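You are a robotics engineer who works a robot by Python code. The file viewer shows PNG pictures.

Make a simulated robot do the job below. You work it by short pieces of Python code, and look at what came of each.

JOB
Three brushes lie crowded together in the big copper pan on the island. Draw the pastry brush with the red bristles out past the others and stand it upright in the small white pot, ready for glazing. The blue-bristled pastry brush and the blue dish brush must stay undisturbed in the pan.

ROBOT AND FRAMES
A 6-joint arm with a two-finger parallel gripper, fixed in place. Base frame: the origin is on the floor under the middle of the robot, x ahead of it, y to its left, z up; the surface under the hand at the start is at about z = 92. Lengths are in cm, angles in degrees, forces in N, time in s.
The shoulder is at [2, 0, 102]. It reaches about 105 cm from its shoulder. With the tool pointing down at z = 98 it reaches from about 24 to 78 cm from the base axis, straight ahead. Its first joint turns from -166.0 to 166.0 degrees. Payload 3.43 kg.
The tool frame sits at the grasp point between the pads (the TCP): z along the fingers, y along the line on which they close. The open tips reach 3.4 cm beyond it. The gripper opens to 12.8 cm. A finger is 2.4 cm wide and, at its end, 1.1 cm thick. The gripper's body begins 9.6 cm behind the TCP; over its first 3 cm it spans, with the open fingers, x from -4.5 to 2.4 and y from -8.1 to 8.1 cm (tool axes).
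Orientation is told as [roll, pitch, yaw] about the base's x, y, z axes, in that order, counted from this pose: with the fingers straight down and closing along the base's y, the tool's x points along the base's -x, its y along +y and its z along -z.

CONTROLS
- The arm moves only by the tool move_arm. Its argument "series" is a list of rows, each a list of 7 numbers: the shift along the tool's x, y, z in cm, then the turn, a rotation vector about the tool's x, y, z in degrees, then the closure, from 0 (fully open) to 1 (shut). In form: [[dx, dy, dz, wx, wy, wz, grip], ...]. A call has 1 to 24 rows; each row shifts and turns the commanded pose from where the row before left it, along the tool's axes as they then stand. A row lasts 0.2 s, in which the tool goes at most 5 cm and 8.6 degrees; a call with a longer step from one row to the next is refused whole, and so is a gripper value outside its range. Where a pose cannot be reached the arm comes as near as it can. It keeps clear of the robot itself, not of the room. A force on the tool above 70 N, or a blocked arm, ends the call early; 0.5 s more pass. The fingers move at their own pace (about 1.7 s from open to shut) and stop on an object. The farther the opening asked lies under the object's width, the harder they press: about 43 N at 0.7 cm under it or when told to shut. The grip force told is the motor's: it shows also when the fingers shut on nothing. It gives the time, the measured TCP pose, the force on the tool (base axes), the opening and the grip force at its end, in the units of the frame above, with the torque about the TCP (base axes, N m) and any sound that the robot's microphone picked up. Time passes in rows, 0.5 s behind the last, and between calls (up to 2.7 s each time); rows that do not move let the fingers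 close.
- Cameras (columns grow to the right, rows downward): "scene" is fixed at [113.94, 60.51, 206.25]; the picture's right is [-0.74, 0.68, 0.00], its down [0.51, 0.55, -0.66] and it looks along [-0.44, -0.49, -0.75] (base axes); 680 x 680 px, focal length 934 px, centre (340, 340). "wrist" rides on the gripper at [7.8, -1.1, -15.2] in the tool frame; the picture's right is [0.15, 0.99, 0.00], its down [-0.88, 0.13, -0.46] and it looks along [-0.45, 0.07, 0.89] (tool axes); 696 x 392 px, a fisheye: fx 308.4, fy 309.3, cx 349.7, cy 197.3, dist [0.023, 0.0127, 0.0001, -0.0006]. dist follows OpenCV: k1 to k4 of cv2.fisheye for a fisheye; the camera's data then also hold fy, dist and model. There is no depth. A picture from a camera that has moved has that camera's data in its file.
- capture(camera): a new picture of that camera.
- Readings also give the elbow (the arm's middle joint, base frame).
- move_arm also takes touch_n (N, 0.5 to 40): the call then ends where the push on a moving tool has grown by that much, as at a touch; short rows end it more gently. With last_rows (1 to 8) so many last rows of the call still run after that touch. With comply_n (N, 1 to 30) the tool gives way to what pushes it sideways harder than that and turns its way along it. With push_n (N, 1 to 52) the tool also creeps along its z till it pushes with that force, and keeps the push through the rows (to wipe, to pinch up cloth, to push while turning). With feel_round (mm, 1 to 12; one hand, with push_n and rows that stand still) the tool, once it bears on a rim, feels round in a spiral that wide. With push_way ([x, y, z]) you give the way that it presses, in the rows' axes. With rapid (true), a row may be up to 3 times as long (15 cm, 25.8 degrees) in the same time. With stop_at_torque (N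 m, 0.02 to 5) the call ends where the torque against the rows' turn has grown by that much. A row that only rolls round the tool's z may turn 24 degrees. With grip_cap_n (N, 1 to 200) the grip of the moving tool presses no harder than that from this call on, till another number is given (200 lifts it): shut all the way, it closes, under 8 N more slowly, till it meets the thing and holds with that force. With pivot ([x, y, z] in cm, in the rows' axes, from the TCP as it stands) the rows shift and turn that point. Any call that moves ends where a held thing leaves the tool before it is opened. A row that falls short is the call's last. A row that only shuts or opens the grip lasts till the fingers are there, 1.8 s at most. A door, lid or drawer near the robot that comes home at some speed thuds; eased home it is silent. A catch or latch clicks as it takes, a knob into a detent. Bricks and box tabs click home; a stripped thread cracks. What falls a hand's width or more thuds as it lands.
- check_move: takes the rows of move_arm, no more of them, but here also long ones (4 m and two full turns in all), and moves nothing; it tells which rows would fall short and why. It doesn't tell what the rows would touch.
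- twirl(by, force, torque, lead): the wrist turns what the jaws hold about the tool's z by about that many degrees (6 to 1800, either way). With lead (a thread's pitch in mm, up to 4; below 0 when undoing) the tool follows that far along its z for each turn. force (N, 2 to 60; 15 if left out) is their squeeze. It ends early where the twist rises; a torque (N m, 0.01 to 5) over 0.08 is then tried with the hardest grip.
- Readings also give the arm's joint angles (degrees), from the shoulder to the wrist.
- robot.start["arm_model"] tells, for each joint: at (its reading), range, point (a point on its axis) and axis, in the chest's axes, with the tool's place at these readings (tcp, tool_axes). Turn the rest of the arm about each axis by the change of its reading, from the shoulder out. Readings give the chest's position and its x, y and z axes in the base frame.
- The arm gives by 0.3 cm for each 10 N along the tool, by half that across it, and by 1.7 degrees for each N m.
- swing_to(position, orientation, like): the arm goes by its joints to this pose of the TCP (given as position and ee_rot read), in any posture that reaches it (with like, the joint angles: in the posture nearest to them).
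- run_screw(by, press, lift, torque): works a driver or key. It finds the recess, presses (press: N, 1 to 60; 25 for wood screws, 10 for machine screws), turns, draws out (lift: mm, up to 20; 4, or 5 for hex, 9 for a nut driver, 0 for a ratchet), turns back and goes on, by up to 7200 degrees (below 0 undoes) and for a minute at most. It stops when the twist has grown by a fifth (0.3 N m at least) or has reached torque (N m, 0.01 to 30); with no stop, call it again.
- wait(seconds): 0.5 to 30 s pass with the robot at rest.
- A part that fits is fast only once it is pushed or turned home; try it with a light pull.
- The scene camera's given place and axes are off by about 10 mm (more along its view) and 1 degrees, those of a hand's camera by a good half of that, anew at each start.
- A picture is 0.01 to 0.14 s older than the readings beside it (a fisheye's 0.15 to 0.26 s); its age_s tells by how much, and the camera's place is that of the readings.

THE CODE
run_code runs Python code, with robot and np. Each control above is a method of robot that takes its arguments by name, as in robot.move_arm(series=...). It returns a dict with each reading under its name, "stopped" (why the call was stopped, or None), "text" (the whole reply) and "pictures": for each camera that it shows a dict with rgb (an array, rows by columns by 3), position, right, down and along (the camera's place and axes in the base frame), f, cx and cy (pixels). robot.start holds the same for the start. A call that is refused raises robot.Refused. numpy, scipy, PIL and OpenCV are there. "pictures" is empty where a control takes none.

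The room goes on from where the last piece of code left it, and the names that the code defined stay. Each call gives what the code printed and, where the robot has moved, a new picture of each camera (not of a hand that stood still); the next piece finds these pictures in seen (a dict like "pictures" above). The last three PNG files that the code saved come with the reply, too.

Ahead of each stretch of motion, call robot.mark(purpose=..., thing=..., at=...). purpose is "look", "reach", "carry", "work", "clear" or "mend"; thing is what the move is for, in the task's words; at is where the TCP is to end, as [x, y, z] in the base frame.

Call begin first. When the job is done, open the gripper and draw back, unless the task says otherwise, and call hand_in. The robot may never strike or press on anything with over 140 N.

Request:
begin()

```text
The code runs in /workdir/runs/start0.
clock: 0.0
position: [31.4, -21.16, 129.16]
ee_rot: [0.0, -0.1, 0.0]
contact_force: [-0.3, -0.3, 0.7]
moment: [0.01, 0.02, -0.02]
finger_gap: 12.81
grasp_force: 0.0
joint angles: [35.8, -8.9, 0.0, 86.7, 0.0, 102.1, -35.8]
elbow: [0.14, 1.05, 142.44]
chest position: [0.02, 0.01, 101.85]
chest axes: [[1.0, 0.0, -0.0001], [0.0, 1.0, 0.0], [0.0001, 0.0, 1.0]]
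at 0 s; pictures: scene, wrist
```

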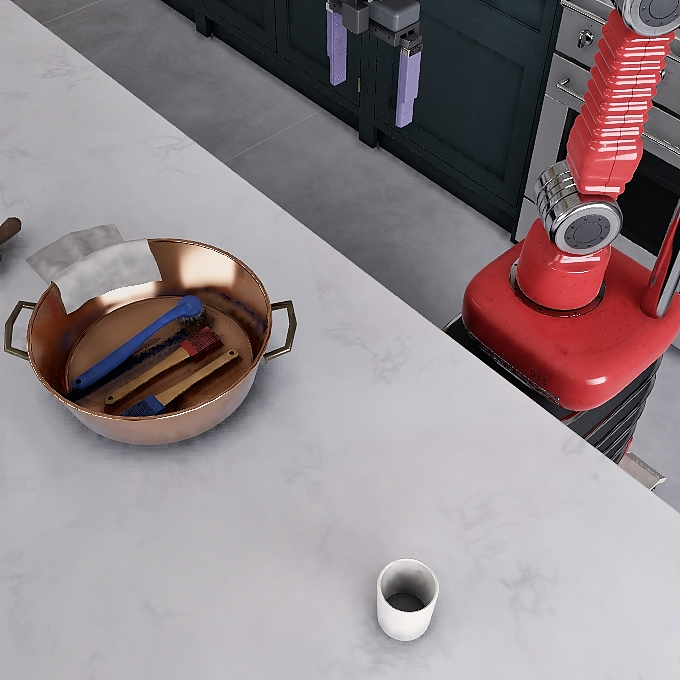

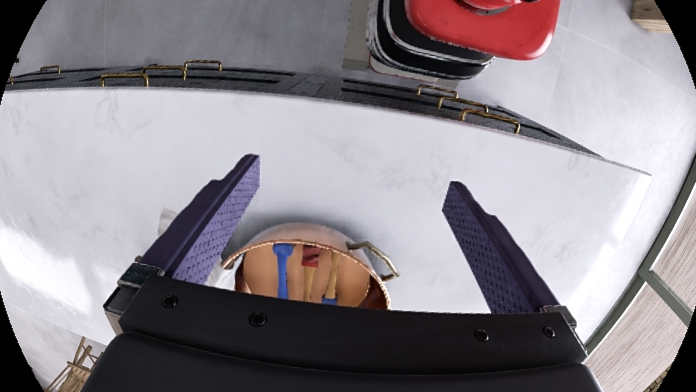

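```python
import numpy as np, cv2
from PIL import Image
s=robot.start
print(s.keys())
for k,v in s.items():
    if k not in('pictures','text'): print(k,v)
for c,p in s['pictures'].items():
    print(c,{k:v for k,v in p.items() if k!='rgb'})
def crop(p,box,sc,name):
    im=Image.fromarray(p['rgb']).crop(box)
    im=im.resize((im.width*sc,im.height*sc),Image.BICUBIC); im.save(name)
S0=s['pictures']['scene'];W0=s['pictures']['wrist']
crop(S0,(0,210,310,460),4,'a.png')
crop(S0,(350,535,470,665),8,'b.png')
crop(W0,(200,200,420,330),5,'c.png')
```

```text
dict_keys(['stopped', 'text', 'clock', 'position', 'ee_rot', 'contact_force', 'moment', 'finger_gap', 'grasp_force', 'joint angles', 'elbow', 'chest position', 'chest axes', 'pictures', 'arm_model'])
stopped None
clock 0.0
position [31.4, -21.16, 129.16]
ee_rot [0.0, -0.1, 0.0]
contact_force [-0.3, -0.3, 0.7]
moment [0.01, 0.02, -0.02]
finger_gap 12.81
grasp_force 0.0
joint angles [35.8, -8.9, 0.0, 86.7, 0.0, 102.1, -35.8]
elbow [0.14, 1.05, 142.44]
chest position [0.02, 0.01, 101.85]
chest axes [[1.0, 0.0, -0.0001], [0.0, 1.0, 0.0], [0.0001, 0.0, 1.0]]
arm_model {'at': [35.78, -8.87, 0.0, 86.72, 0.0, 102.15, -35.78], 'range': [[-164.0, 164.0], [-84.0, 118.0], [0.0, 0.0], [2.0, 147.0], [-164.0, 164.0], [-115.0, 115.0], [-172.0, 172.0]], 'point': [[1.99, 0.0, -17.35], [1.99, 0.0, 0.15], [0.49, 1.08, 11.96], [0.21, 1.28, 40.13], [9.71, -5.58, 46.75], [31.37, -21.19, 52.5], [31.37, -21.19, 45.5]], 'axis': [[0.0001, 0.0, -1.0], [0.5847, 0.8113, 0.0001], [0.0, 0.0, 0.0], [0.5847, 0.8113, 0.0001], [0.7931, -0.5716, 0.2106], [0.5847, 0.8113, 0.0], [0.0002, -0.0001, -1.0]], 'slides': [False, False, False, False, False, False, False], 'tcp': [31.38, -21.19, 27.4], 'tool_axes': [[-1.0, 0.0001, -0.0002], [0.0001, 1.0, -0.0001], [0.0002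, -0.0001, -1.0]]}
scene {'position': array([113.94,  60.51, 206.25]), 'right': array([-0.7371,  0.6758,  0.    ]), 'down': array([ 0.5086,  0.5548, -0.6584]), 'along': array([-0.4449, -0.4853, -0.7526]), 'f': 934.1, 'cx': 340.0, 'cy': 340.0, 'age_s': 0.075}
wrist {'position': array([ 23.67, -22.34, 144.43]), 'right': array([-1.459e-01,  9.893e-01,  1.000e-04]), 'down': array([0.8807, 0.1299, 0.4556]), 'along': array([ 0.4507,  0.0665, -0.8902]), 'f': 308.4, 'cx': 349.7, 'cy': 197.3, 'fy': 309.3, 'dist': array([ 0.023 ,  0.0127,  0.0001, -0.0006]), 'model': 'fisheye', 'age_s': 0.187}
at 0 s; pictures: a.png, b.png, c.png
```

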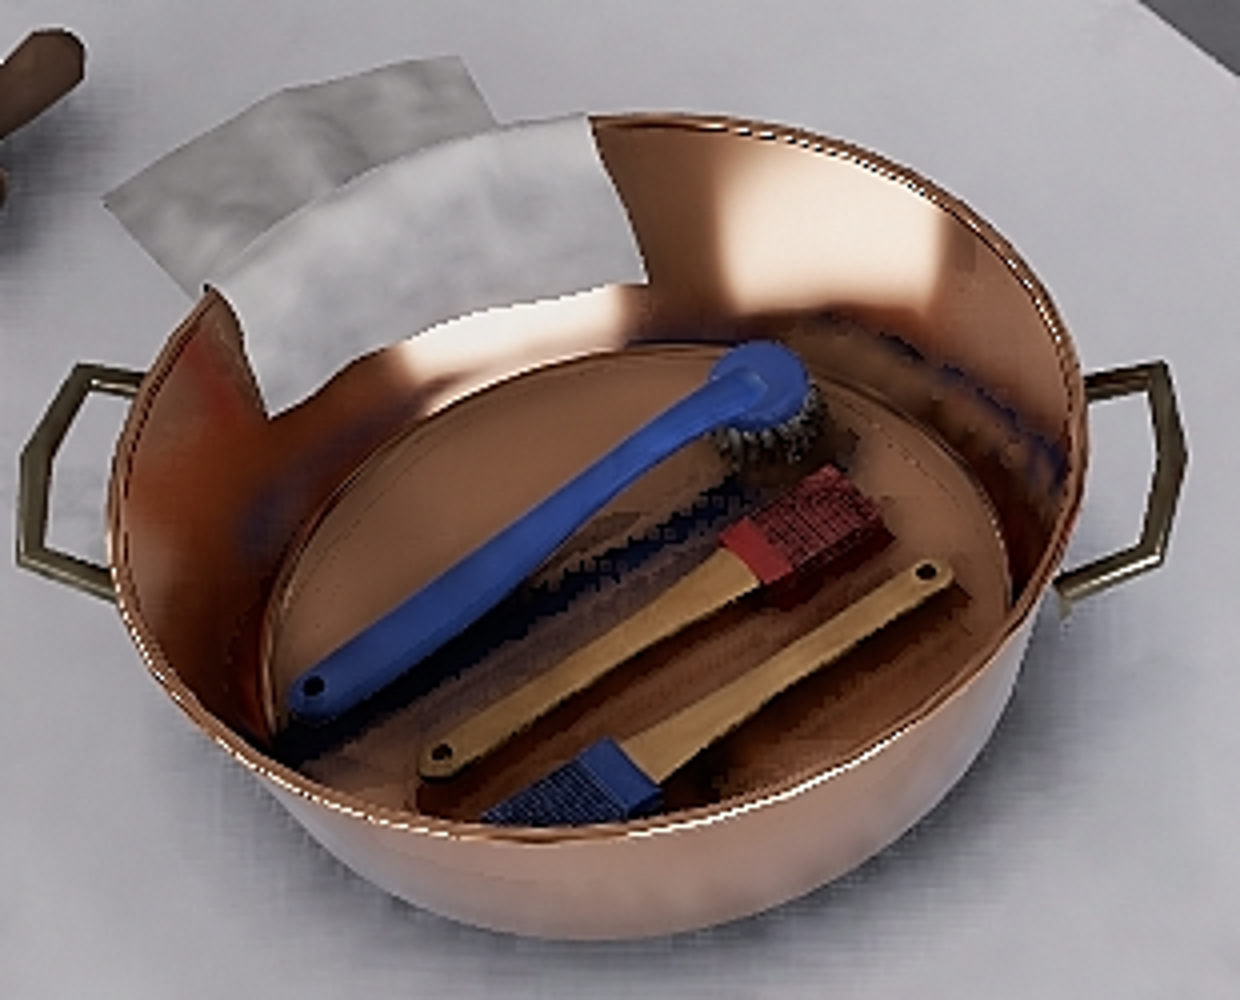

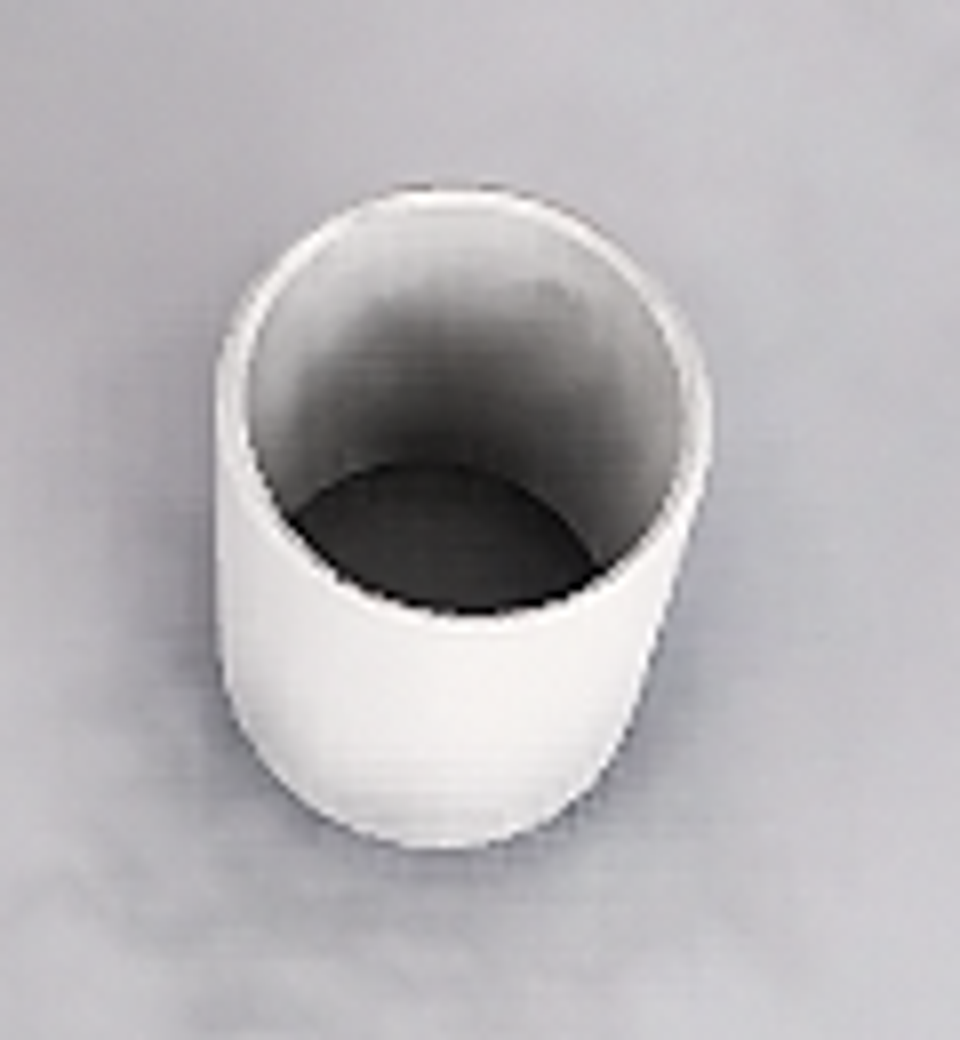

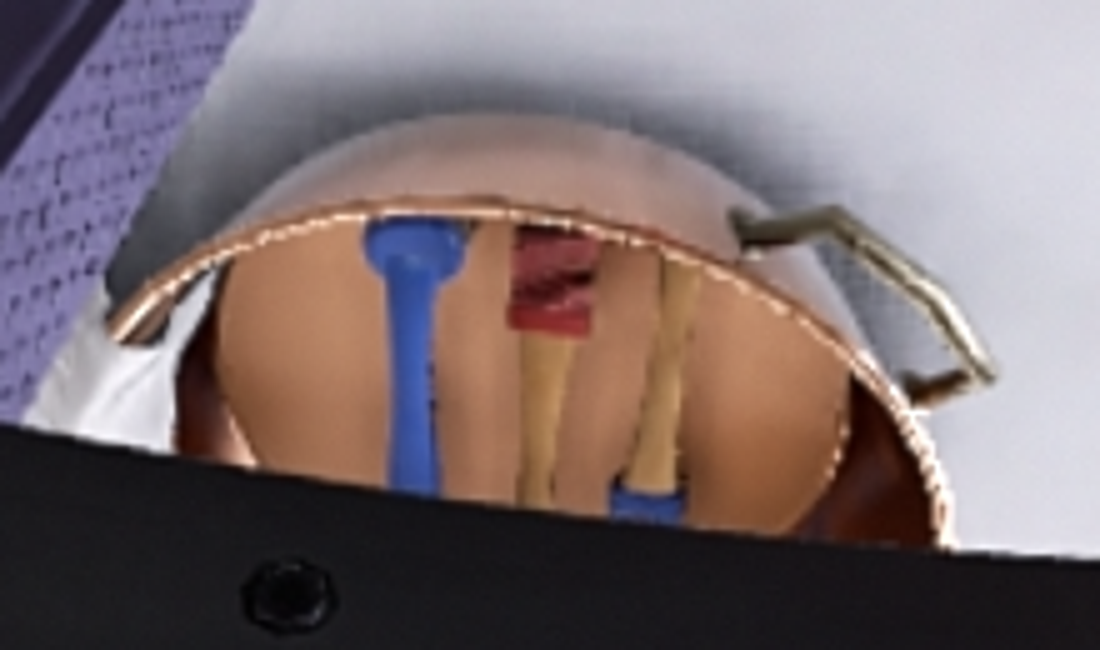

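```python
from scipy.spatial.transform import Rotation as Rot
from scipy.optimize import least_squares
np.set_printoptions(precision=2,suppress=True,linewidth=150)
def ray(p,u,v):
    if p.get('model')=='fisheye':
        x=(u-p['cx'])/p['f'];y=(v-p['cy'])/p['fy'];td=np.hypot(x,y);k=p['dist'];t=td
        for i in range(30): t=td/(1+k[0]*t**2+k[1]*t**4+k[2]*t**6+k[3]*t**8)
        d=np.array([np.sin(t)*x/max(td,1e-9),np.sin(t)*y/max(td,1e-9),np.cos(t)])
    else:
        d=np.array([(u-p['cx'])/p['f'],(v-p['cy'])/p['f'],1])
    w=d[0]*p['right']+d[1]*p['down']+d[2]*p['along']
    return np.array(p['position']),w/np.linalg.norm(w)
def proj(p,P):
    d=np.array(P,float)-p['position'];x,y,z=d@p['right'],d@p['down'],d@p['along']
    if p.get('model')=='fisheye':
        r=np.hypot(x,y);t=np.arctan2(r,z);k=p['dist'];td=t*(1+k[0]*t**2+k[1]*t**4+k[2]*t**6+k[3]*t**8)
        return np.stack([p['cx']+p['f']*td*x/r,p['cy']+p['fy']*td*y/r],-1)
    return np.stack([p['cx']+p['f']*x/z,p['cy']+p['f']*y/z],-1)
def onz(p,u,v,z):
    o,d=ray(p,u,v);return o+d*(z-o[2])/d[2]
def tri(*obs):
    A=np.zeros((3,3));b=np.zeros(3);rs=[]
    for p,u,v in obs:
        o,d=ray(p,u,v);M=np.eye(3)-np.outer(d,d);A+=M;b+=M@o;rs.append((o,M))
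    X=np.linalg.solve(A,b);return X,[round(float(np.linalg.norm(M@(X-o))),2) for o,M in rs]
a=lambda x,y:(S0,x/4-.5,210+y/4-.5)
b=lambda x,y:(S0,350+x/8-.5,535+y/8-.5)
c=lambda x,y:(W0,200+x/5-.5,200+y/5-.5)
print('red collar corner -y',tri(a(720,532),c(510,329)))
print('red collar corner +y',tri(a(762,575),c(592,335)))
print('blue collar -y',tri(a(610,739),c(614,490)))
print('blue collar +y',tri(a(661,792),c(686,495)))
print('dish head',tri(a(758,380),c(413,245)))
print('handle c1',tri(a(1160,370),c(832,212)))
print('handle c2',tri(a(1158,555),c(990,376)))
for z in (93,94,95):
  print(z)
  for n,q in dict(rend=(425,768),rhole=(441,752),rcol=(741,553),rtip1=(830,465),rtip2=(880,512),bhole=(926,571),bcol=(635,765),dhole=(314,686)).items(): print(n,onz(*a(*q),z))
# pan rim
rim=[(592,117),(700,116),(850,150),(1000,245),(1085,400),(1062,560),(950,705),(800,795),(600,842),(400,825),(250,760),(140,650),(108,520),(145,375),(205,290)]
def circ(pts):
    r=least_squares(lambda c:np.hypot(pts[:,0]-c[0],pts[:,1]-c[1])-c[2],[*pts.mean(0)[:2],5]);return r.x,np.abs(r.fun).max()
for z in (100,102,104,106):
    print(z,circ(np.array([onz(*a(*q),z) for q in rim])),circ(np.array([onz(*c(*q),z) for q in [(110,330),(200,255),(330,208),(470,196),(620,222),(760,280),(870,360),(935,450),(955,540)]])))
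top=[(460,186),(600,222),(690,320),(712,420),(670,540),(580,612),(470,632),(350,600),(260,520),(220,400),(260,280),(350,210)]
bot=[(222,670),(260,760),(340,825),(450,850),(550,818),(620,740)]
print('bot',circ(np.array([onz(*b(*q),92) for q in bot])))
for z in (98,99,100,101,102,103):
    print(z,circ(np.array([onz(*b(*q),z) for q in top])))
```

```text
red collar corner -y (array([ 66.85, -27.07,  94.75]), [0.97, 0.97])
red collar corner +y (array([ 66.83, -23.84,  94.76]), [1.27, 1.27])
blue collar -y (array([ 75.94, -21.75,  94.49]), [0.9, 0.9])
blue collar +y (array([ 75.89, -18.46,  94.35]), [0.94, 0.94])
dish head (array([ 61.71, -31.08,  96.58]), [1.03, 1.03])
handle c1 (array([ 53.02, -16.07, 103.01]), [0.88, 0.88])
handle c2 (array([ 59.19,  -9.12, 103.13]), [0.75, 0.75])
93
rend [ 81.7  -27.46  93.  ]
rhole [ 80.83 -27.69  93.  ]
rcol [ 66.41 -28.08  93.  ]
rtip1 [ 60.91 -29.47  93.  ]
rtip2 [ 60.97 -26.06  93.  ]
bhole [ 61.54 -22.34  93.  ]
bcol [ 75.73 -22.17  93.  ]
dhole [ 82.66 -33.76  93.  ]
94
rend [ 81.99 -26.68  94.  ]
rhole [ 81.12 -26.92  94.  ]
rcol [ 66.83 -27.3   94.  ]
rtip1 [ 61.38 -28.68  94.  ]
rtip2 [ 61.44 -25.3   94.  ]
bhole [ 62.   -21.61  94.  ]
bcol [ 76.06 -21.44  94.  ]
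dhole [ 82.94 -32.92  94.  ]
95
rend [ 82.27 -25.9   95.  ]
rhole [ 81.41 -26.14  95.  ]
rcol [ 67.25 -26.52  95.  ]
rtip1 [ 61.85 -27.88  95.  ]
rtip2 [ 61.91 -24.53  95.  ]
bhole [ 62.47 -20.88  95.  ]
bcol [ 76.4  -20.71  95.  ]
dhole [ 83.22 -32.09  95.  ]
100 (array([ 70.12, -30.49,  18.73]), np.float64(0.4031408294415151)) (array([ 74.97, -25.53,  19.25]), np.float64(0.10981690847141579))
102 (array([ 70.94, -28.78,  18.38]), np.float64(0.3955522968644587)) (array([ 72.66, -25.39,  18.39]), np.float64(0.10487354097119095))
104 (array([ 71.77, -27.07,  18.02]), np.float64(0.38796376348563655)) (array([ 70.35, -25.24,  17.52]), np.float64(0.09993017347735744))
106 (array([ 72.59, -25.36,  17.67]), np.float64(0.3803752303140939)) (array([ 68.04, -25.1 ,  16.65]), np.float64(0.09498680614473187))
bot (array([72.34, 27.2 ,  3.37]), np.float64(0.018609457936466622))
98 (array([71.22, 26.5 ,  3.81]), np.float64(0.06323475497895892))
99 (array([71.62, 26.81,  3.78]), np.float64(0.0626506002192384))
100 (array([72.01, 27.13,  3.74]), np.float64(0.062066445457910735))
101 (array([72.41, 27.44,  3.71]), np.float64(0.061482290655911154))
102 (array([72.8 , 27.76,  3.67]), np.float64(0.0608981358949201))
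103 (array([73.2 , 28.07,  3.64]), np.float64(0.060313981104861636))
at 0 s; pictures: none, as the robot has not moved
```

```python
R0=np.diag([-1.,1,-1])
def Rof(e): return Rot.from_euler('xyz',e,degrees=True).as_matrix()@R0
def eof(R): return Rot.from_matrix(R@R0.T).as_euler('xyz',degrees=True)
AM=s['arm_model'];CH=np.array(s['chest position'])
def fk(q):
    R=np.eye(3);t=np.zeros(3);pts=[]
    for i in range(7):
        ax=np.array(AM['axis'][i]);p=np.array(AM['point'][i]);pts.append(R@p+t+CH)
        if np.linalg.norm(ax)<.5: continue
        Ri=Rot.from_rotvec(ax/np.linalg.norm(ax)*np.radians(q[i]-AM['at'][i])).as_matrix()
        t=t+R@(p-Ri@p);R=R@Ri
    return R@np.array(AM['tcp'])+t+CH,R@np.array(AM['tool_axes']).T,pts
def ik(P,R,q0):
    idx=[0,1,3,4,5,6]
    def f(x):
        q=np.zeros(7);q[idx]=x;p,r,_=fk(q)
        return np.r_[p-P,30*Rot.from_matrix(r@R.T).as_rotvec(),1e-3*(x-np.array(q0)[idx])]
    r=least_squares(f,np.array(q0,float)[idx]);q=np.zeros(7);q[idx]=r.x;return q,np.abs(r.fun[:6]).max()
def rows_from(P,R,poses,grips):
    rows=[]
    for (p,r),g in zip(poses,grips):
        rows.append([*map(float,R.T@(p-P)),*map(float,Rot.from_matrix(R.T@r).as_rotvec(degrees=True)),float(g)]);P,R=p,r
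    return rows
def ease(n):
    t=np.arange(1,n+1)/n;return t*t*(3-2*t)
def line(P,R,P1,R1,n):
    rv=Rot.from_matrix(R1@R.T).as_rotvec()
    return [(P+(P1-P)*u,Rot.from_rotvec(rv*u).as_matrix()@R) for u in ease(n)]
def pose(r): return np.array(r['position'],float),Rof(r['ee_rot'])
def show(r):
    for k in ('stopped','clock','position','ee_rot','contact_force','moment','finger_gap','grasp_force','joint angles'): print(k,r.get(k))
q0=s['joint angles']
for P in ([72,-25.5,112],[73,-25.5,110],[73,-25.5,96.5],[75,-25.5,96.5],[74,-25.5,106],[70,-25.5,114]):
    print(P,ik(np.array(P),Rof([0,0,0]),[20,60,0,30,0,90,-20]))
print(ik(np.array([69.5,26.3,105]),Rof([0,-90,21]),[-21,40,0,100,0,-40,0]))
crop(S0,(310,0,450,140),7,'a.png')
crop(W0,(130,130,570,330),3,'b.png')
P,R=pose(s)
for sy in(-1,1):
  for sx in (-1.2,1.2):
    X=P+R@np.array([sx,sy*6.4,3.4]);print(sy,sx,proj(S0,X),proj(W0,X), proj(S0,P+R@np.array([sx,sy*7.5,3.4])),proj(W0,P+R@np.array([sx,sy*7.5,3.4])))
```

```text
[72, -25.5, 112] (array([ 20.02,  58.81,   0.  ,  11.43,  -0.  , 107.97, -20.03]), np.float64(1.042606948048089))
[73, -25.5, 110] (array([ 19.76,  60.36,   0.  ,  11.43,  -0.  , 106.39, -19.77]), np.float64(1.063112407223059))
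[73, -25.5, 96.5] (array([ 19.76,  55.43,   0.  ,  39.87,  -0.  ,  84.72, -19.77]), np.float64(7.795178804315128e-05))
[75, -25.5, 96.5] (array([ 19.26,  62.79,   0.  ,  25.87,  -0.  ,  91.35, -19.27]), np.float64(6.490891628629925e-05))
[74, -25.5, 106] (array([ 19.51,  63.28,   0.  ,  11.43,  -0.  , 104.07, -19.51]), np.float64(0.7230745439158568))
[70, -25.5, 114] (array([ 20.56,  57.06,   0.  ,  11.44,  -0.  , 110.47, -20.57]), np.float64(0.6098408273234668))
(array([-21.44,  26.48,   0.  , 119.14,   0.54, -55.61,  -0.31]), np.float64(5.5694979849363335e-05))
-1 -1.2 [342.9   90.68] [254.44 177.91] [337.93  87.56] [239.22 175.95]
-1 1.2 [354.64  84.48] [255.27 144.23] [349.66  81.41] [239.36 142.46]
1 -1.2 [403.66 128.83] [437.72 202.28] [409.15 132.27] [451.89 204.23]
1 1.2 [415.45 122.04] [446.91 170.99] [420.94 125.43] [461.54 173.44]
at 0 s; pictures: a.png, b.png
```

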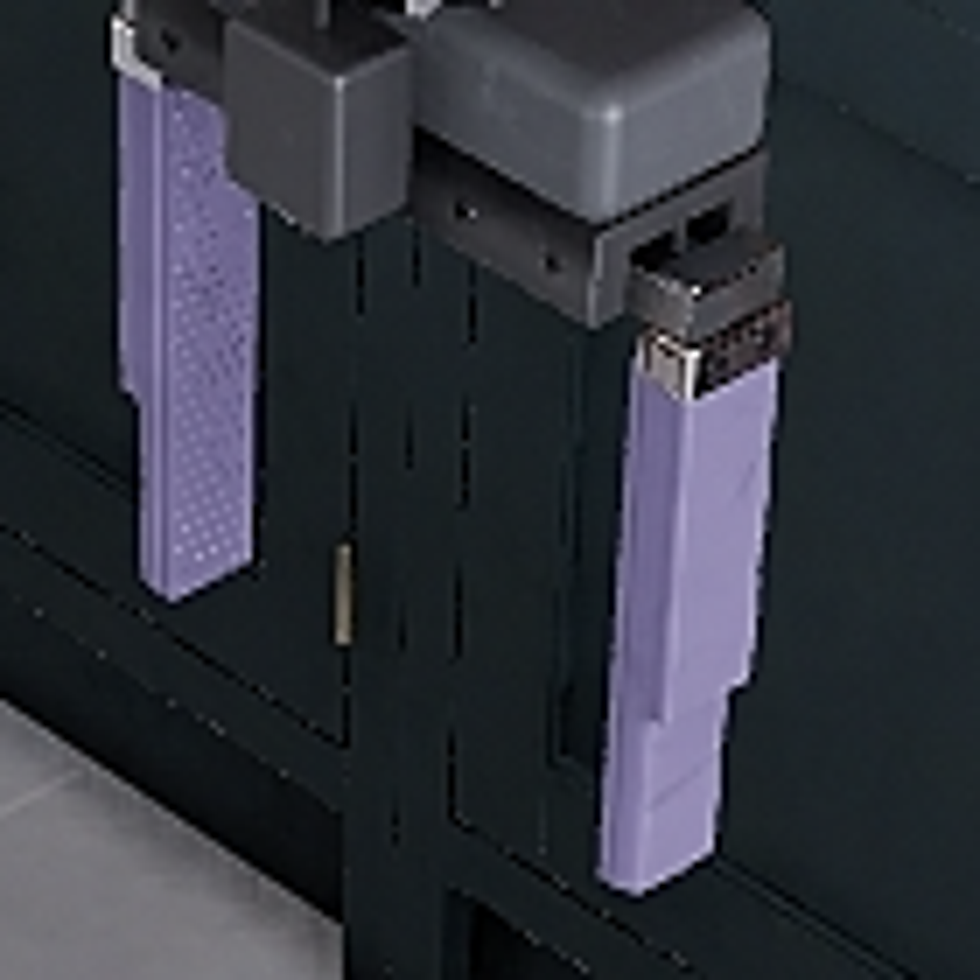

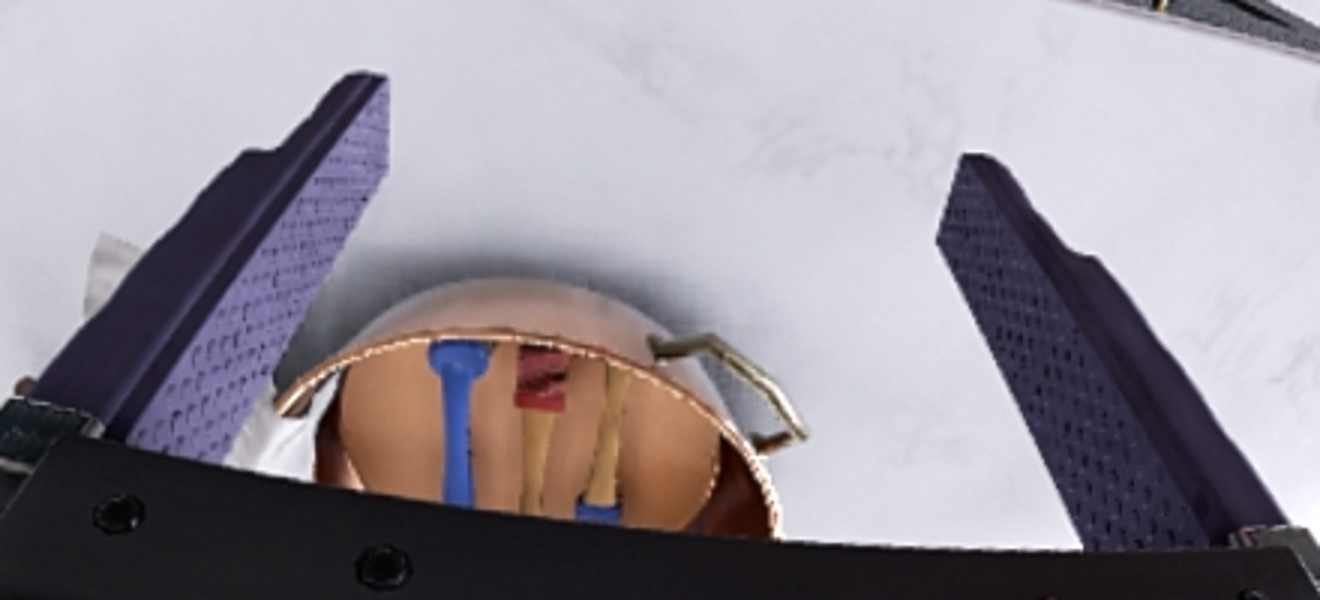

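```python
P,R=pose(s)
T=np.array([70,-25.3,111.]);RT=Rof([0,-5,0])
G=1-3.4/12.8
ps=line(P,R,T,RT,15)
rows=rows_from(P,R,ps,[G]*15)
print(robot.check_move(series=rows)['text'])
robot.mark(purpose='reach',thing='pastry brush with the red bristles',at=T.tolist())
r1=robot.move_arm(series=rows);show(r1)
W1=robot.capture(camera='wrist')['pictures']['wrist'];S1=robot.capture(camera='scene')['pictures']['scene']
crop(W1,(230,30,470,320),4,'a.png')
crop(S1,(0,130,310,460),3,'b.png')
```

```text
every row is in reach
stopped None
clock 3.5
position [70.0, -25.41, 110.77]
ee_rot [0.1, -4.7, -0.2]
contact_force [1.1, 0.2, -0.8]
moment [-0.01, -0.01, 0.0]
finger_gap 3.42
grasp_force 0.0
joint angles [21.1, 45.5, 0.0, 37.5, 1.8, 92.6, -20.9]
at 4 s; pictures: scene, wrist, a.png, b.png
```

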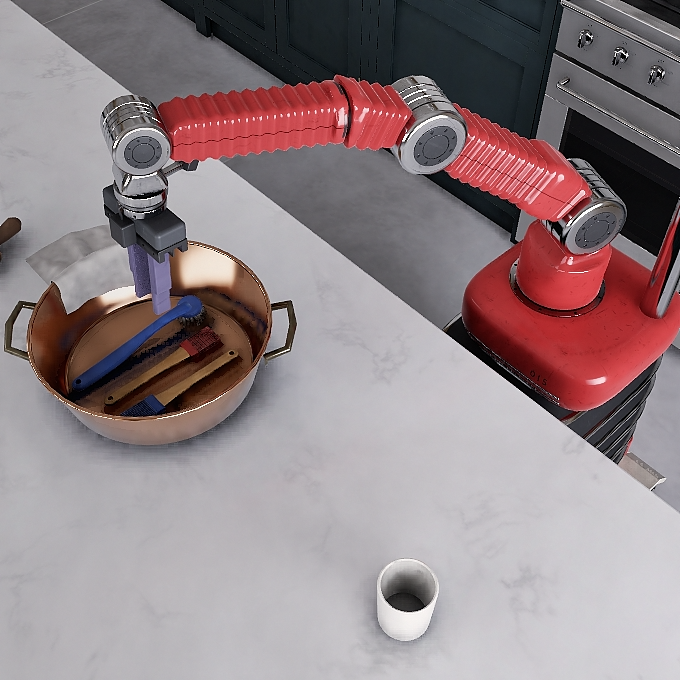

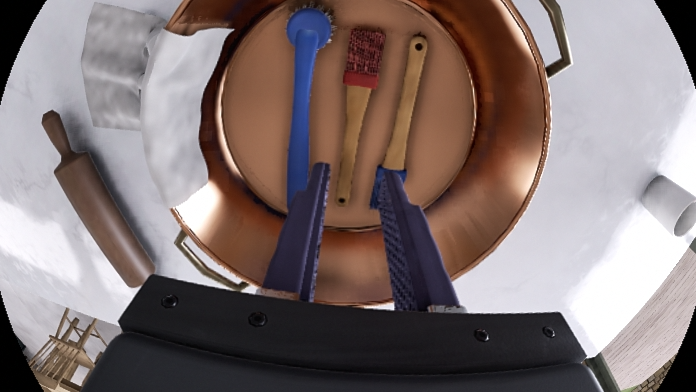

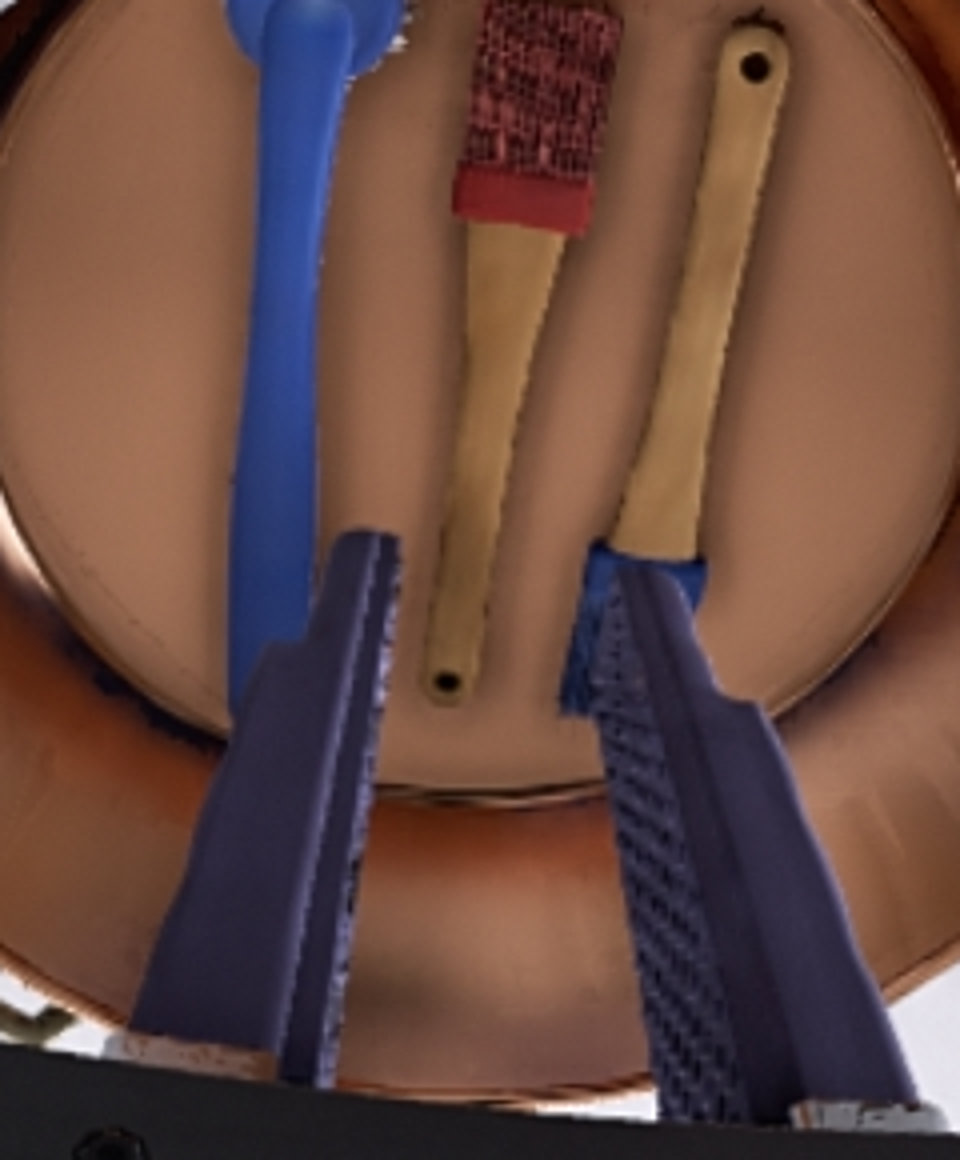

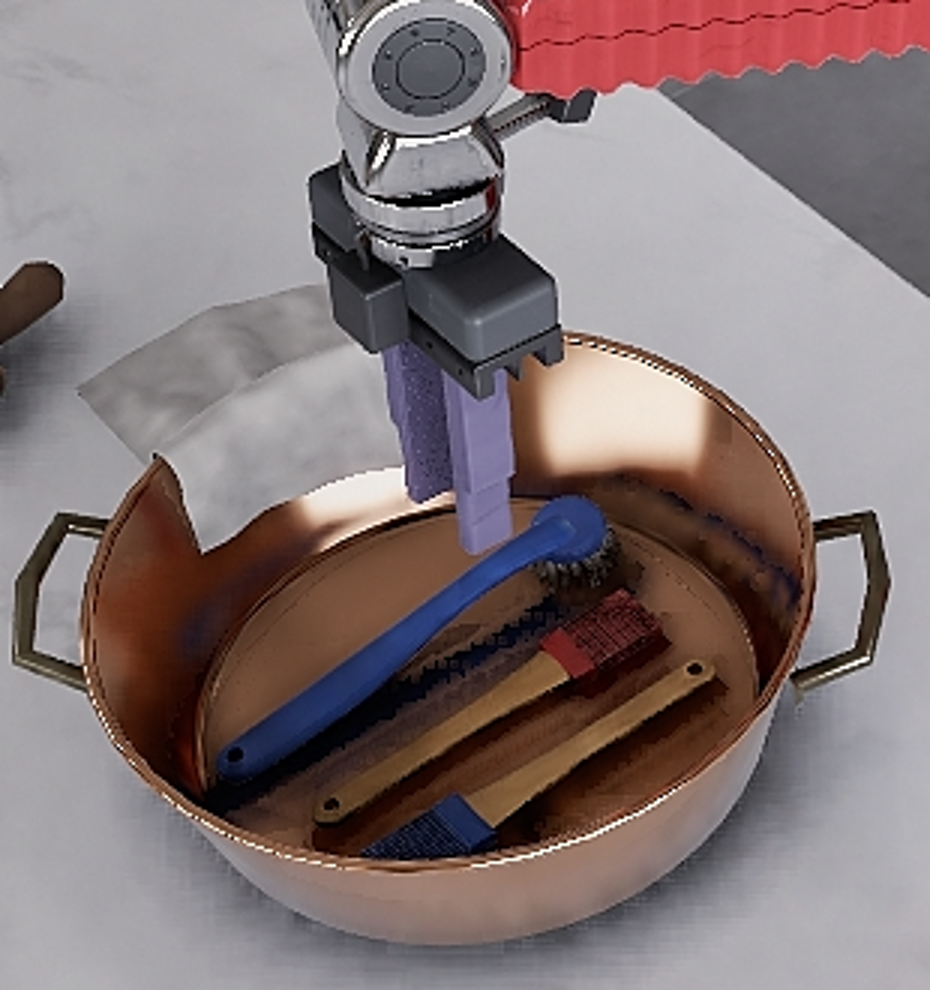

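```python
print({k:v for k,v in W1.items() if k!='rgb'})
crop(W1,(300,10,450,220),6,'a.png')
crop(S1,(95,275,255,425),8,'b.png')
crop(W1,(616,160,696,250),10,'c.png')
```

```text
{'position': array([ 61.08, -26.51, 125.45]), 'right': array([-0.14,  0.99, -0.01]), 'down': array([0.84, 0.13, 0.53]), 'along': array([ 0.52,  0.07, -0.85]), 'f': 308.4, 'cx': 349.7, 'cy': 197.3, 'fy': 309.3, 'dist': array([ 0.02,  0.01,  0.  , -0.  ]), 'model': 'fisheye', 'age_s': 0.16}
at 4 s; pictures: a.png, b.png, c.png
```

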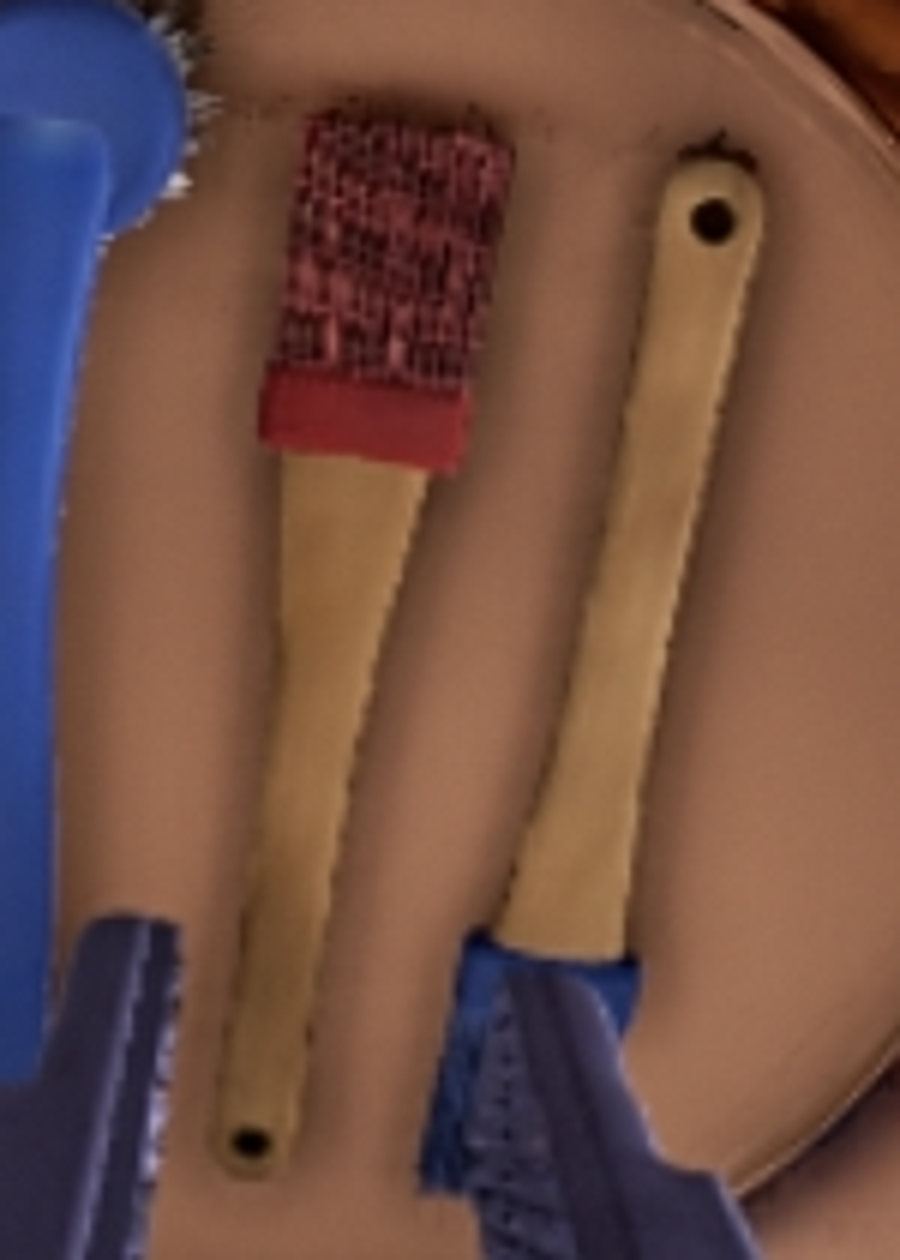

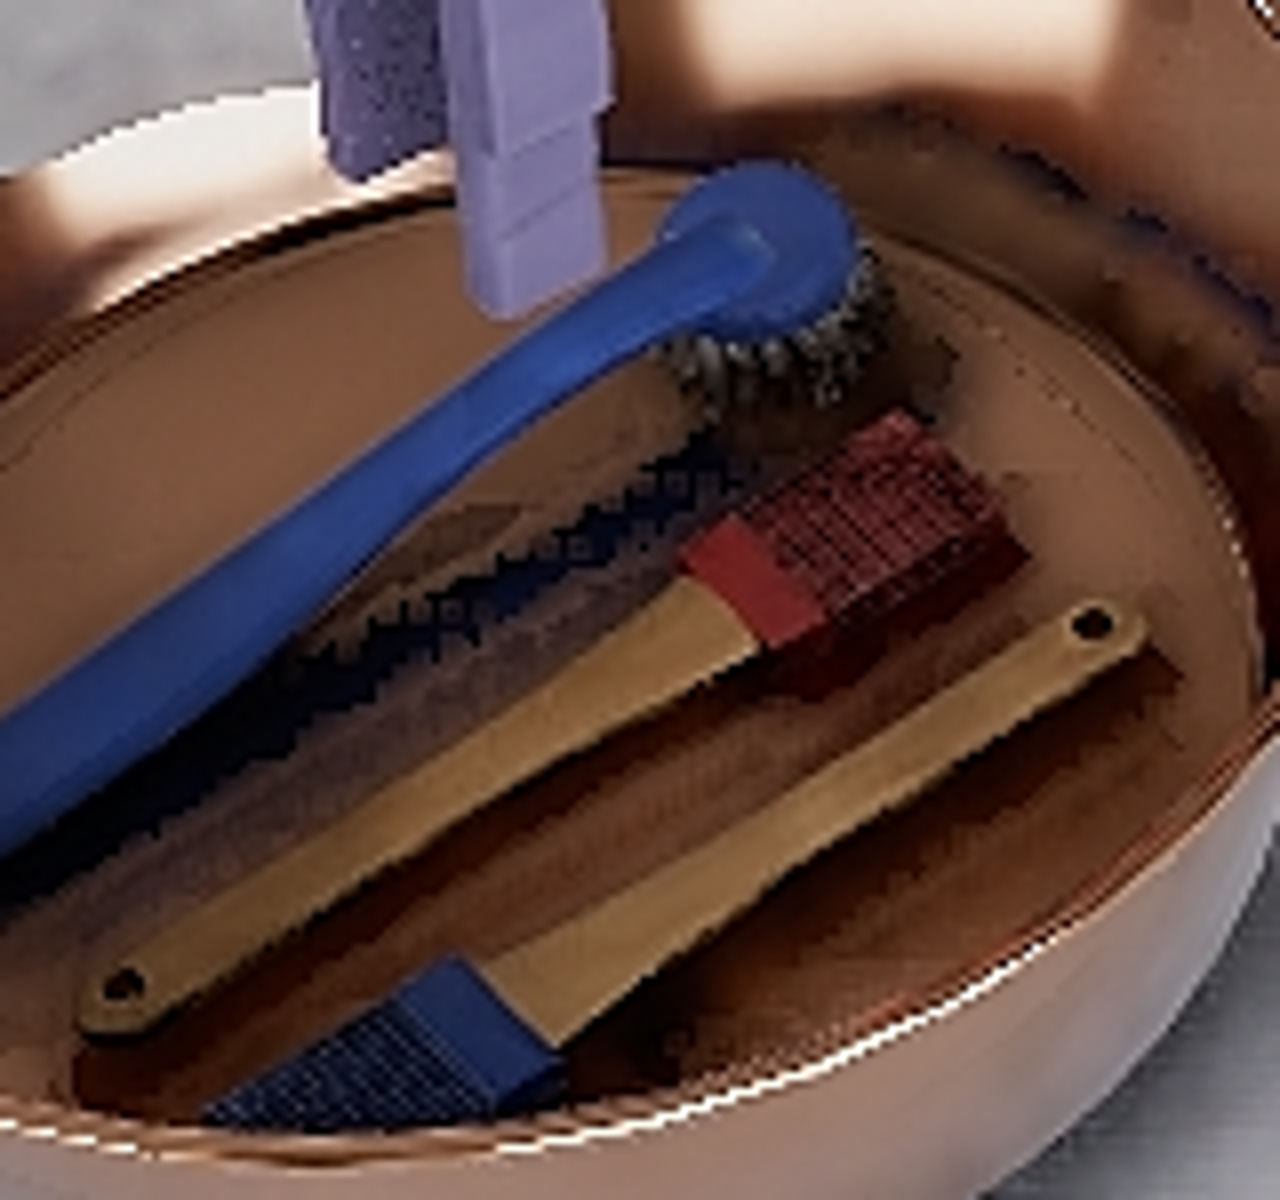

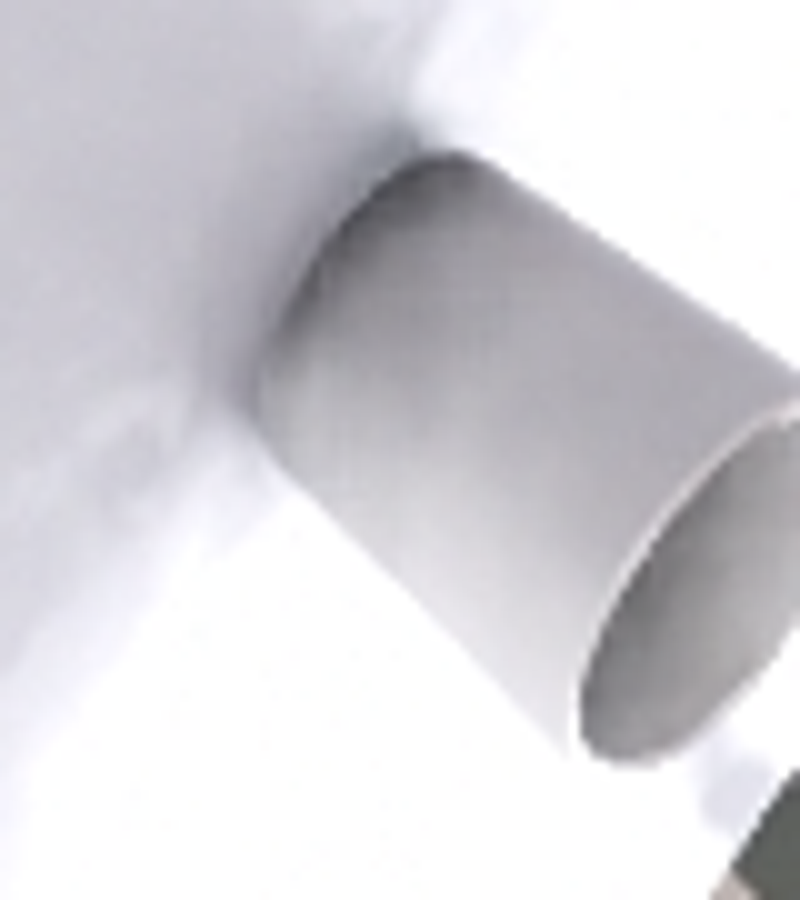

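```python
def px(x0,y0,sc): return lambda x,y:np.array([x0+x/sc-.5,y0+y/sc-.5])
views={'S':(S0,None),'W0':(W0,pose(s)),'W1':(W1,pose(r1))}
def corr(p,ps,x):
    q=dict(p)
    if ps is None: dR=Rot.from_rotvec(x[3:6],degrees=True).as_matrix();dp=x[0:3]
    else: dR=Rot.from_rotvec(ps[1]@x[9:12],degrees=True).as_matrix();dp=ps[1]@x[6:9]
    q['position']=p['position']+dp
    for k in('right','down','along'): q[k]=dR@p[k]
    return q
sb=px(95,275,8);wa=px(300,10,6);w0=px(200,200,5);sa=px(0,210,4);sf=px(310,0,7);wf=px(130,130,3);wc=px(616,160,10);sp=px(350,535,8)
pts={
 'rc-':[('S',sb(680,549)),('W1',wa(260,440)),('W0',w0(510,329))],
 'rc+':[('S',sb(768,630)),('W1',wa(459,473)),('W0',w0(592,336))],
 'rt-':[('S',sb(898,410)),('W1',wa(308,113))],
 'rt+':[('S',sb(1000,500)),('W1',wa(515,140))],
 'rhole':[('S',sb(123,985)),('W1',wa(250,1142))],
 'bhole':[('S',sb(1092,623)),('W1',wa(712,220))],
 'bc-':[('S',sb(455,954)),('W1',wa(466,938)),('W0',w0(612,492))],
 'bc+':[('S',sb(560,1055)),('W1',wa(642,968)),('W0',w0(686,499))],
 'dhead':[('S',sb(758,245)),('W1',np.array([309,28.5]))],
}
# finger tip corners: view, reading, sx, sy, outer?, pixel
fing=[('S',s,-1,-1,0,sf(172,603)),('S',s,1,-1,0,sf(251,562)),('S',s,-1,1,0,sf(598,880)),('S',s,-1,1,1,sf(636,896)),('S',s,1,1,1,sf(714,853)),
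 ('W0',s,1,-1,0,wf(388,75)),('W0',s,-1,-1,0,wf(388,172)),('W0',s,1,1,0,wf(962,153)),('W0',s,-1,1,0,wf(936,240)),
 ('S',r1,-1,-1,0,sb(358,184)),('S',r1,-1,1,0,sb(468,298)),('S',r1,-1,1,1,sb(505,322)),('S',r1,1,1,1,sb(607,268)),
 ('W1',r1,1,-1,0,wa(182,922)),('W1',r1,1,1,0,wa(510,970))]
circs=[('S','top',[sp(*q) for q in top]),('S','bot',[sp(*q) for q in bot]),
 ('W1','top',[wc(*q) for q in [(795,400),(720,445),(640,540),(585,640),(573,720),(600,765),(650,775)]]),
 ('W1','bot',[wc(*q) for q in [(450,152),(400,170),(330,235),(280,310),(255,380)]])]
def BA():
    names=list(pts)
    X0=[tri(*[(views[v][0],*uv) for v,uv in pts[n]])[0] for n in names]
    x0=np.r_[np.zeros(12),3.4,1.15,1.0, 72,27,92,101,3.4,3.7,np.ravel(X0)]
    def f(x):
        C={k:corr(*v,x) for k,v in views.items()}
        r=[x[0:3]/1.0,x[3:6]/.8,x[6:9]/.5,x[9:12]/.5,[(x[12]-3.4)/.05,(x[13]-1.15)/.1,(x[14]-1)/.15,(x[17]-92)/.5]]
        for i,n in enumerate(names):
            for v,uv in pts[n]: r.append((proj(C[v],x[21+3*i:24+3*i])-uv)/.6)
        for v,rd,sx,sy,o,uv in fing:
            P,R=pose(rd);r.append((proj(C[v],P+R@np.array([sx*x[13],sy*(rd['finger_gap']/2+o*x[14]),x[12]]))-uv)/.7)
        for v,w,uvs in circs:
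            z,rad=(x[18],x[20]) if w=='top' else (x[17],x[19])
            th=np.linspace(0,2*np.pi,361);cv=proj(C[v],np.c_[x[15]+rad*np.cos(th),x[16]+rad*np.sin(th),z+0*th])
            for uv in uvs:
                j=min(np.argmin(np.linalg.norm(cv-uv,axis=1)),359);t=cv[j+1]-cv[j];t/=np.linalg.norm(t);d=uv-cv[j];r.append([(t[0]*d[1]-t[1]*d[0])/.7])
        return np.concatenate(r)
    r=least_squares(f,x0,loss='soft_l1');x=r.x
    sd=np.sqrt(np.diag(np.linalg.inv(r.jac.T@r.jac)))
    print('scene',x[:6],'wrist',x[6:12],'fing',x[12:15]);print('pot',x[15:21],sd[15:21],'rms',np.sqrt((r.fun**2).mean()),np.abs(r.fun).max())
    for i,n in enumerate(names): print(n,x[21+3*i:24+3*i],sd[21+3*i:24+3*i])
    return x,{n:x[21+3*i:24+3*i] for i,n in enumerate(names)}
X,PT=BA()
Sc=corr(S0,None,X);W1c=corr(W1,pose(r1),X)
for z in (102,103,104,105): print(z,circ(np.array([onz(Sc,*sa(*q),z) for q in rim])),circ(np.array([onz(W1c,*q,z) for q in [(551,120),(535,45),(530,200),(470,268),(350,307),(200,250),(175,212)]])))
```

```text
scene [ 0.35  0.22  0.69  0.69  0.15 -0.29] wrist [ 0.62 -0.3   0.12  0.08 -0.03  0.37] fing [3.4  1.13 1.07]
pot [ 71.99  28.87  91.94 100.51   3.42   3.73] [0.15 0.14 0.25 0.22 0.08 0.03] rms 0.8198581848235375 4.25967131144527
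rc- [ 66.5  -27.    93.56] [0.1  0.09 0.21]
rc+ [ 66.54 -23.62  94.01] [0.08 0.08 0.22]
rt- [ 60.94 -26.97  93.59] [0.08 0.09 0.25]
rt+ [ 60.88 -23.6   93.65] [0.08 0.09 0.22]
rhole [ 80.64 -25.4   93.39] [0.09 0.08 0.17]
bhole [ 61.55 -20.07  93.43] [0.09 0.09 0.2 ]
bc- [ 75.54 -21.85  93.32] [0.08 0.08 0.18]
bc+ [ 75.54 -18.38  93.5 ] [0.08 0.08 0.17]
dhead [ 61.36 -30.73  95.82] [0.07 0.11 0.26]
102 (array([ 70.69, -26.83,  18.25]), np.float64(0.2867102325698596)) (array([ 71.71, -25.92,  18.64]), np.float64(0.37359591696251826))
103 (array([ 71.1 , -26.  ,  18.08]), np.float64(0.28397802054904986)) (array([ 71.23, -25.96,  17.84]), np.float64(0.35754505264125314))
104 (array([ 71.52, -25.16,  17.9 ]), np.float64(0.281245808524865)) (array([ 70.74, -26.  ,  17.04]), np.float64(0.34149418754068606))
105 (array([ 71.93, -24.33,  17.73]), np.float64(0.27851359643223716)) (array([ 70.26, -26.04,  16.24]), np.float64(0.3254433229616218))
at 4 s; pictures: none, as the robot has not moved
```

```python
for l,r_ in [((282,470),(428,485)),((281,600),(388,620)),((274,700),(362,712)),((261,800),(343,812)),((248,900),(328,910)),((235,1000),(314,1010)),((218,1110),(299,1120))]:
    A=onz(W1c,*wa(*l),93.45);B=onz(W1c,*wa(*r_),93.45);print((A+B)/2,np.linalg.norm(A-B).round(2))
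print('end',onz(W1c,*wa(248,1178),93.4))
print('blue edge',[onz(W1c,*wa(*q),93.45) for q in [(590,600),(550,780),(520,860),(500,925)]])
for z in (94,96): print('dish edge',[onz(W1c,*wa(*q),z) for q in [(58,600),(54,780),(52,900),(48,1000)]])
```

```text
[ 67.01 -25.31  93.45] 2.52
[ 69.43 -25.31  93.45] 1.92
[ 71.25 -25.35  93.45] 1.6
[ 73.22 -25.37  93.45] 1.53
[ 75.26 -25.35  93.45] 1.53
[ 77.42 -25.33  93.45] 1.55
[ 79.95 -25.32  93.45] 1.65
end [ 81.52 -25.34  93.4 ]
blue edge [array([ 68.55, -20.88,  93.45]), array([ 72.03, -20.93,  93.45]), array([ 73.7 , -21.18,  93.45]), array([ 75.08, -21.3 ,  93.45])]
dish edge [array([ 69.72, -30.13,  94.  ]), array([ 73.1 , -29.92,  94.  ]), array([ 75.5 , -29.77,  94.  ]), array([ 77.63, -29.69,  94.  ])]
dish edge [array([ 69.13, -29.92,  96.  ]), array([ 72.29, -29.72,  96.  ]), array([ 74.54, -29.58,  96.  ]), array([ 76.53, -29.5 ,  96.  ])]
at 4 s; pictures: none, as the robot has not moved
```

```python
P,R=pose(r1)
T=np.array([74,-25.35,98.]);RT=Rof([0,0,0])
ps=line(P,R,T,RT,9)
rows=rows_from(P,R,ps,[G]*9)
print(robot.check_move(series=rows)['text'])
robot.mark(purpose='reach',thing='pastry brush with the red bristles',at=[74,-25.35,95.9])
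r2=robot.move_arm(series=rows);show(r2)
cp=robot.capture(camera='wrist');W2=cp['pictures']['wrist'];S2=robot.capture(camera='scene')['pictures']['scene'];print(cp['text'])
crop(W2,(270,60,450,270),6,'a.png')
crop(S2,(95,275,255,425),8,'b.png')
```

```text
every row is in reach
stopped None
clock 6.3
position [73.93, -25.08, 98.28]
ee_rot [-0.2, -0.3, 0.2]
contact_force [0.2, -0.2, 0.5]
moment [0.01, 0.02, -0.02]
finger_gap 3.42
grasp_force 0.1
joint angles [19.2, 57.6, 0.0, 32.9, 0.0, 89.1, -19.4]
taken
at 6 s; pictures: scene, wrist, a.png, b.png
```

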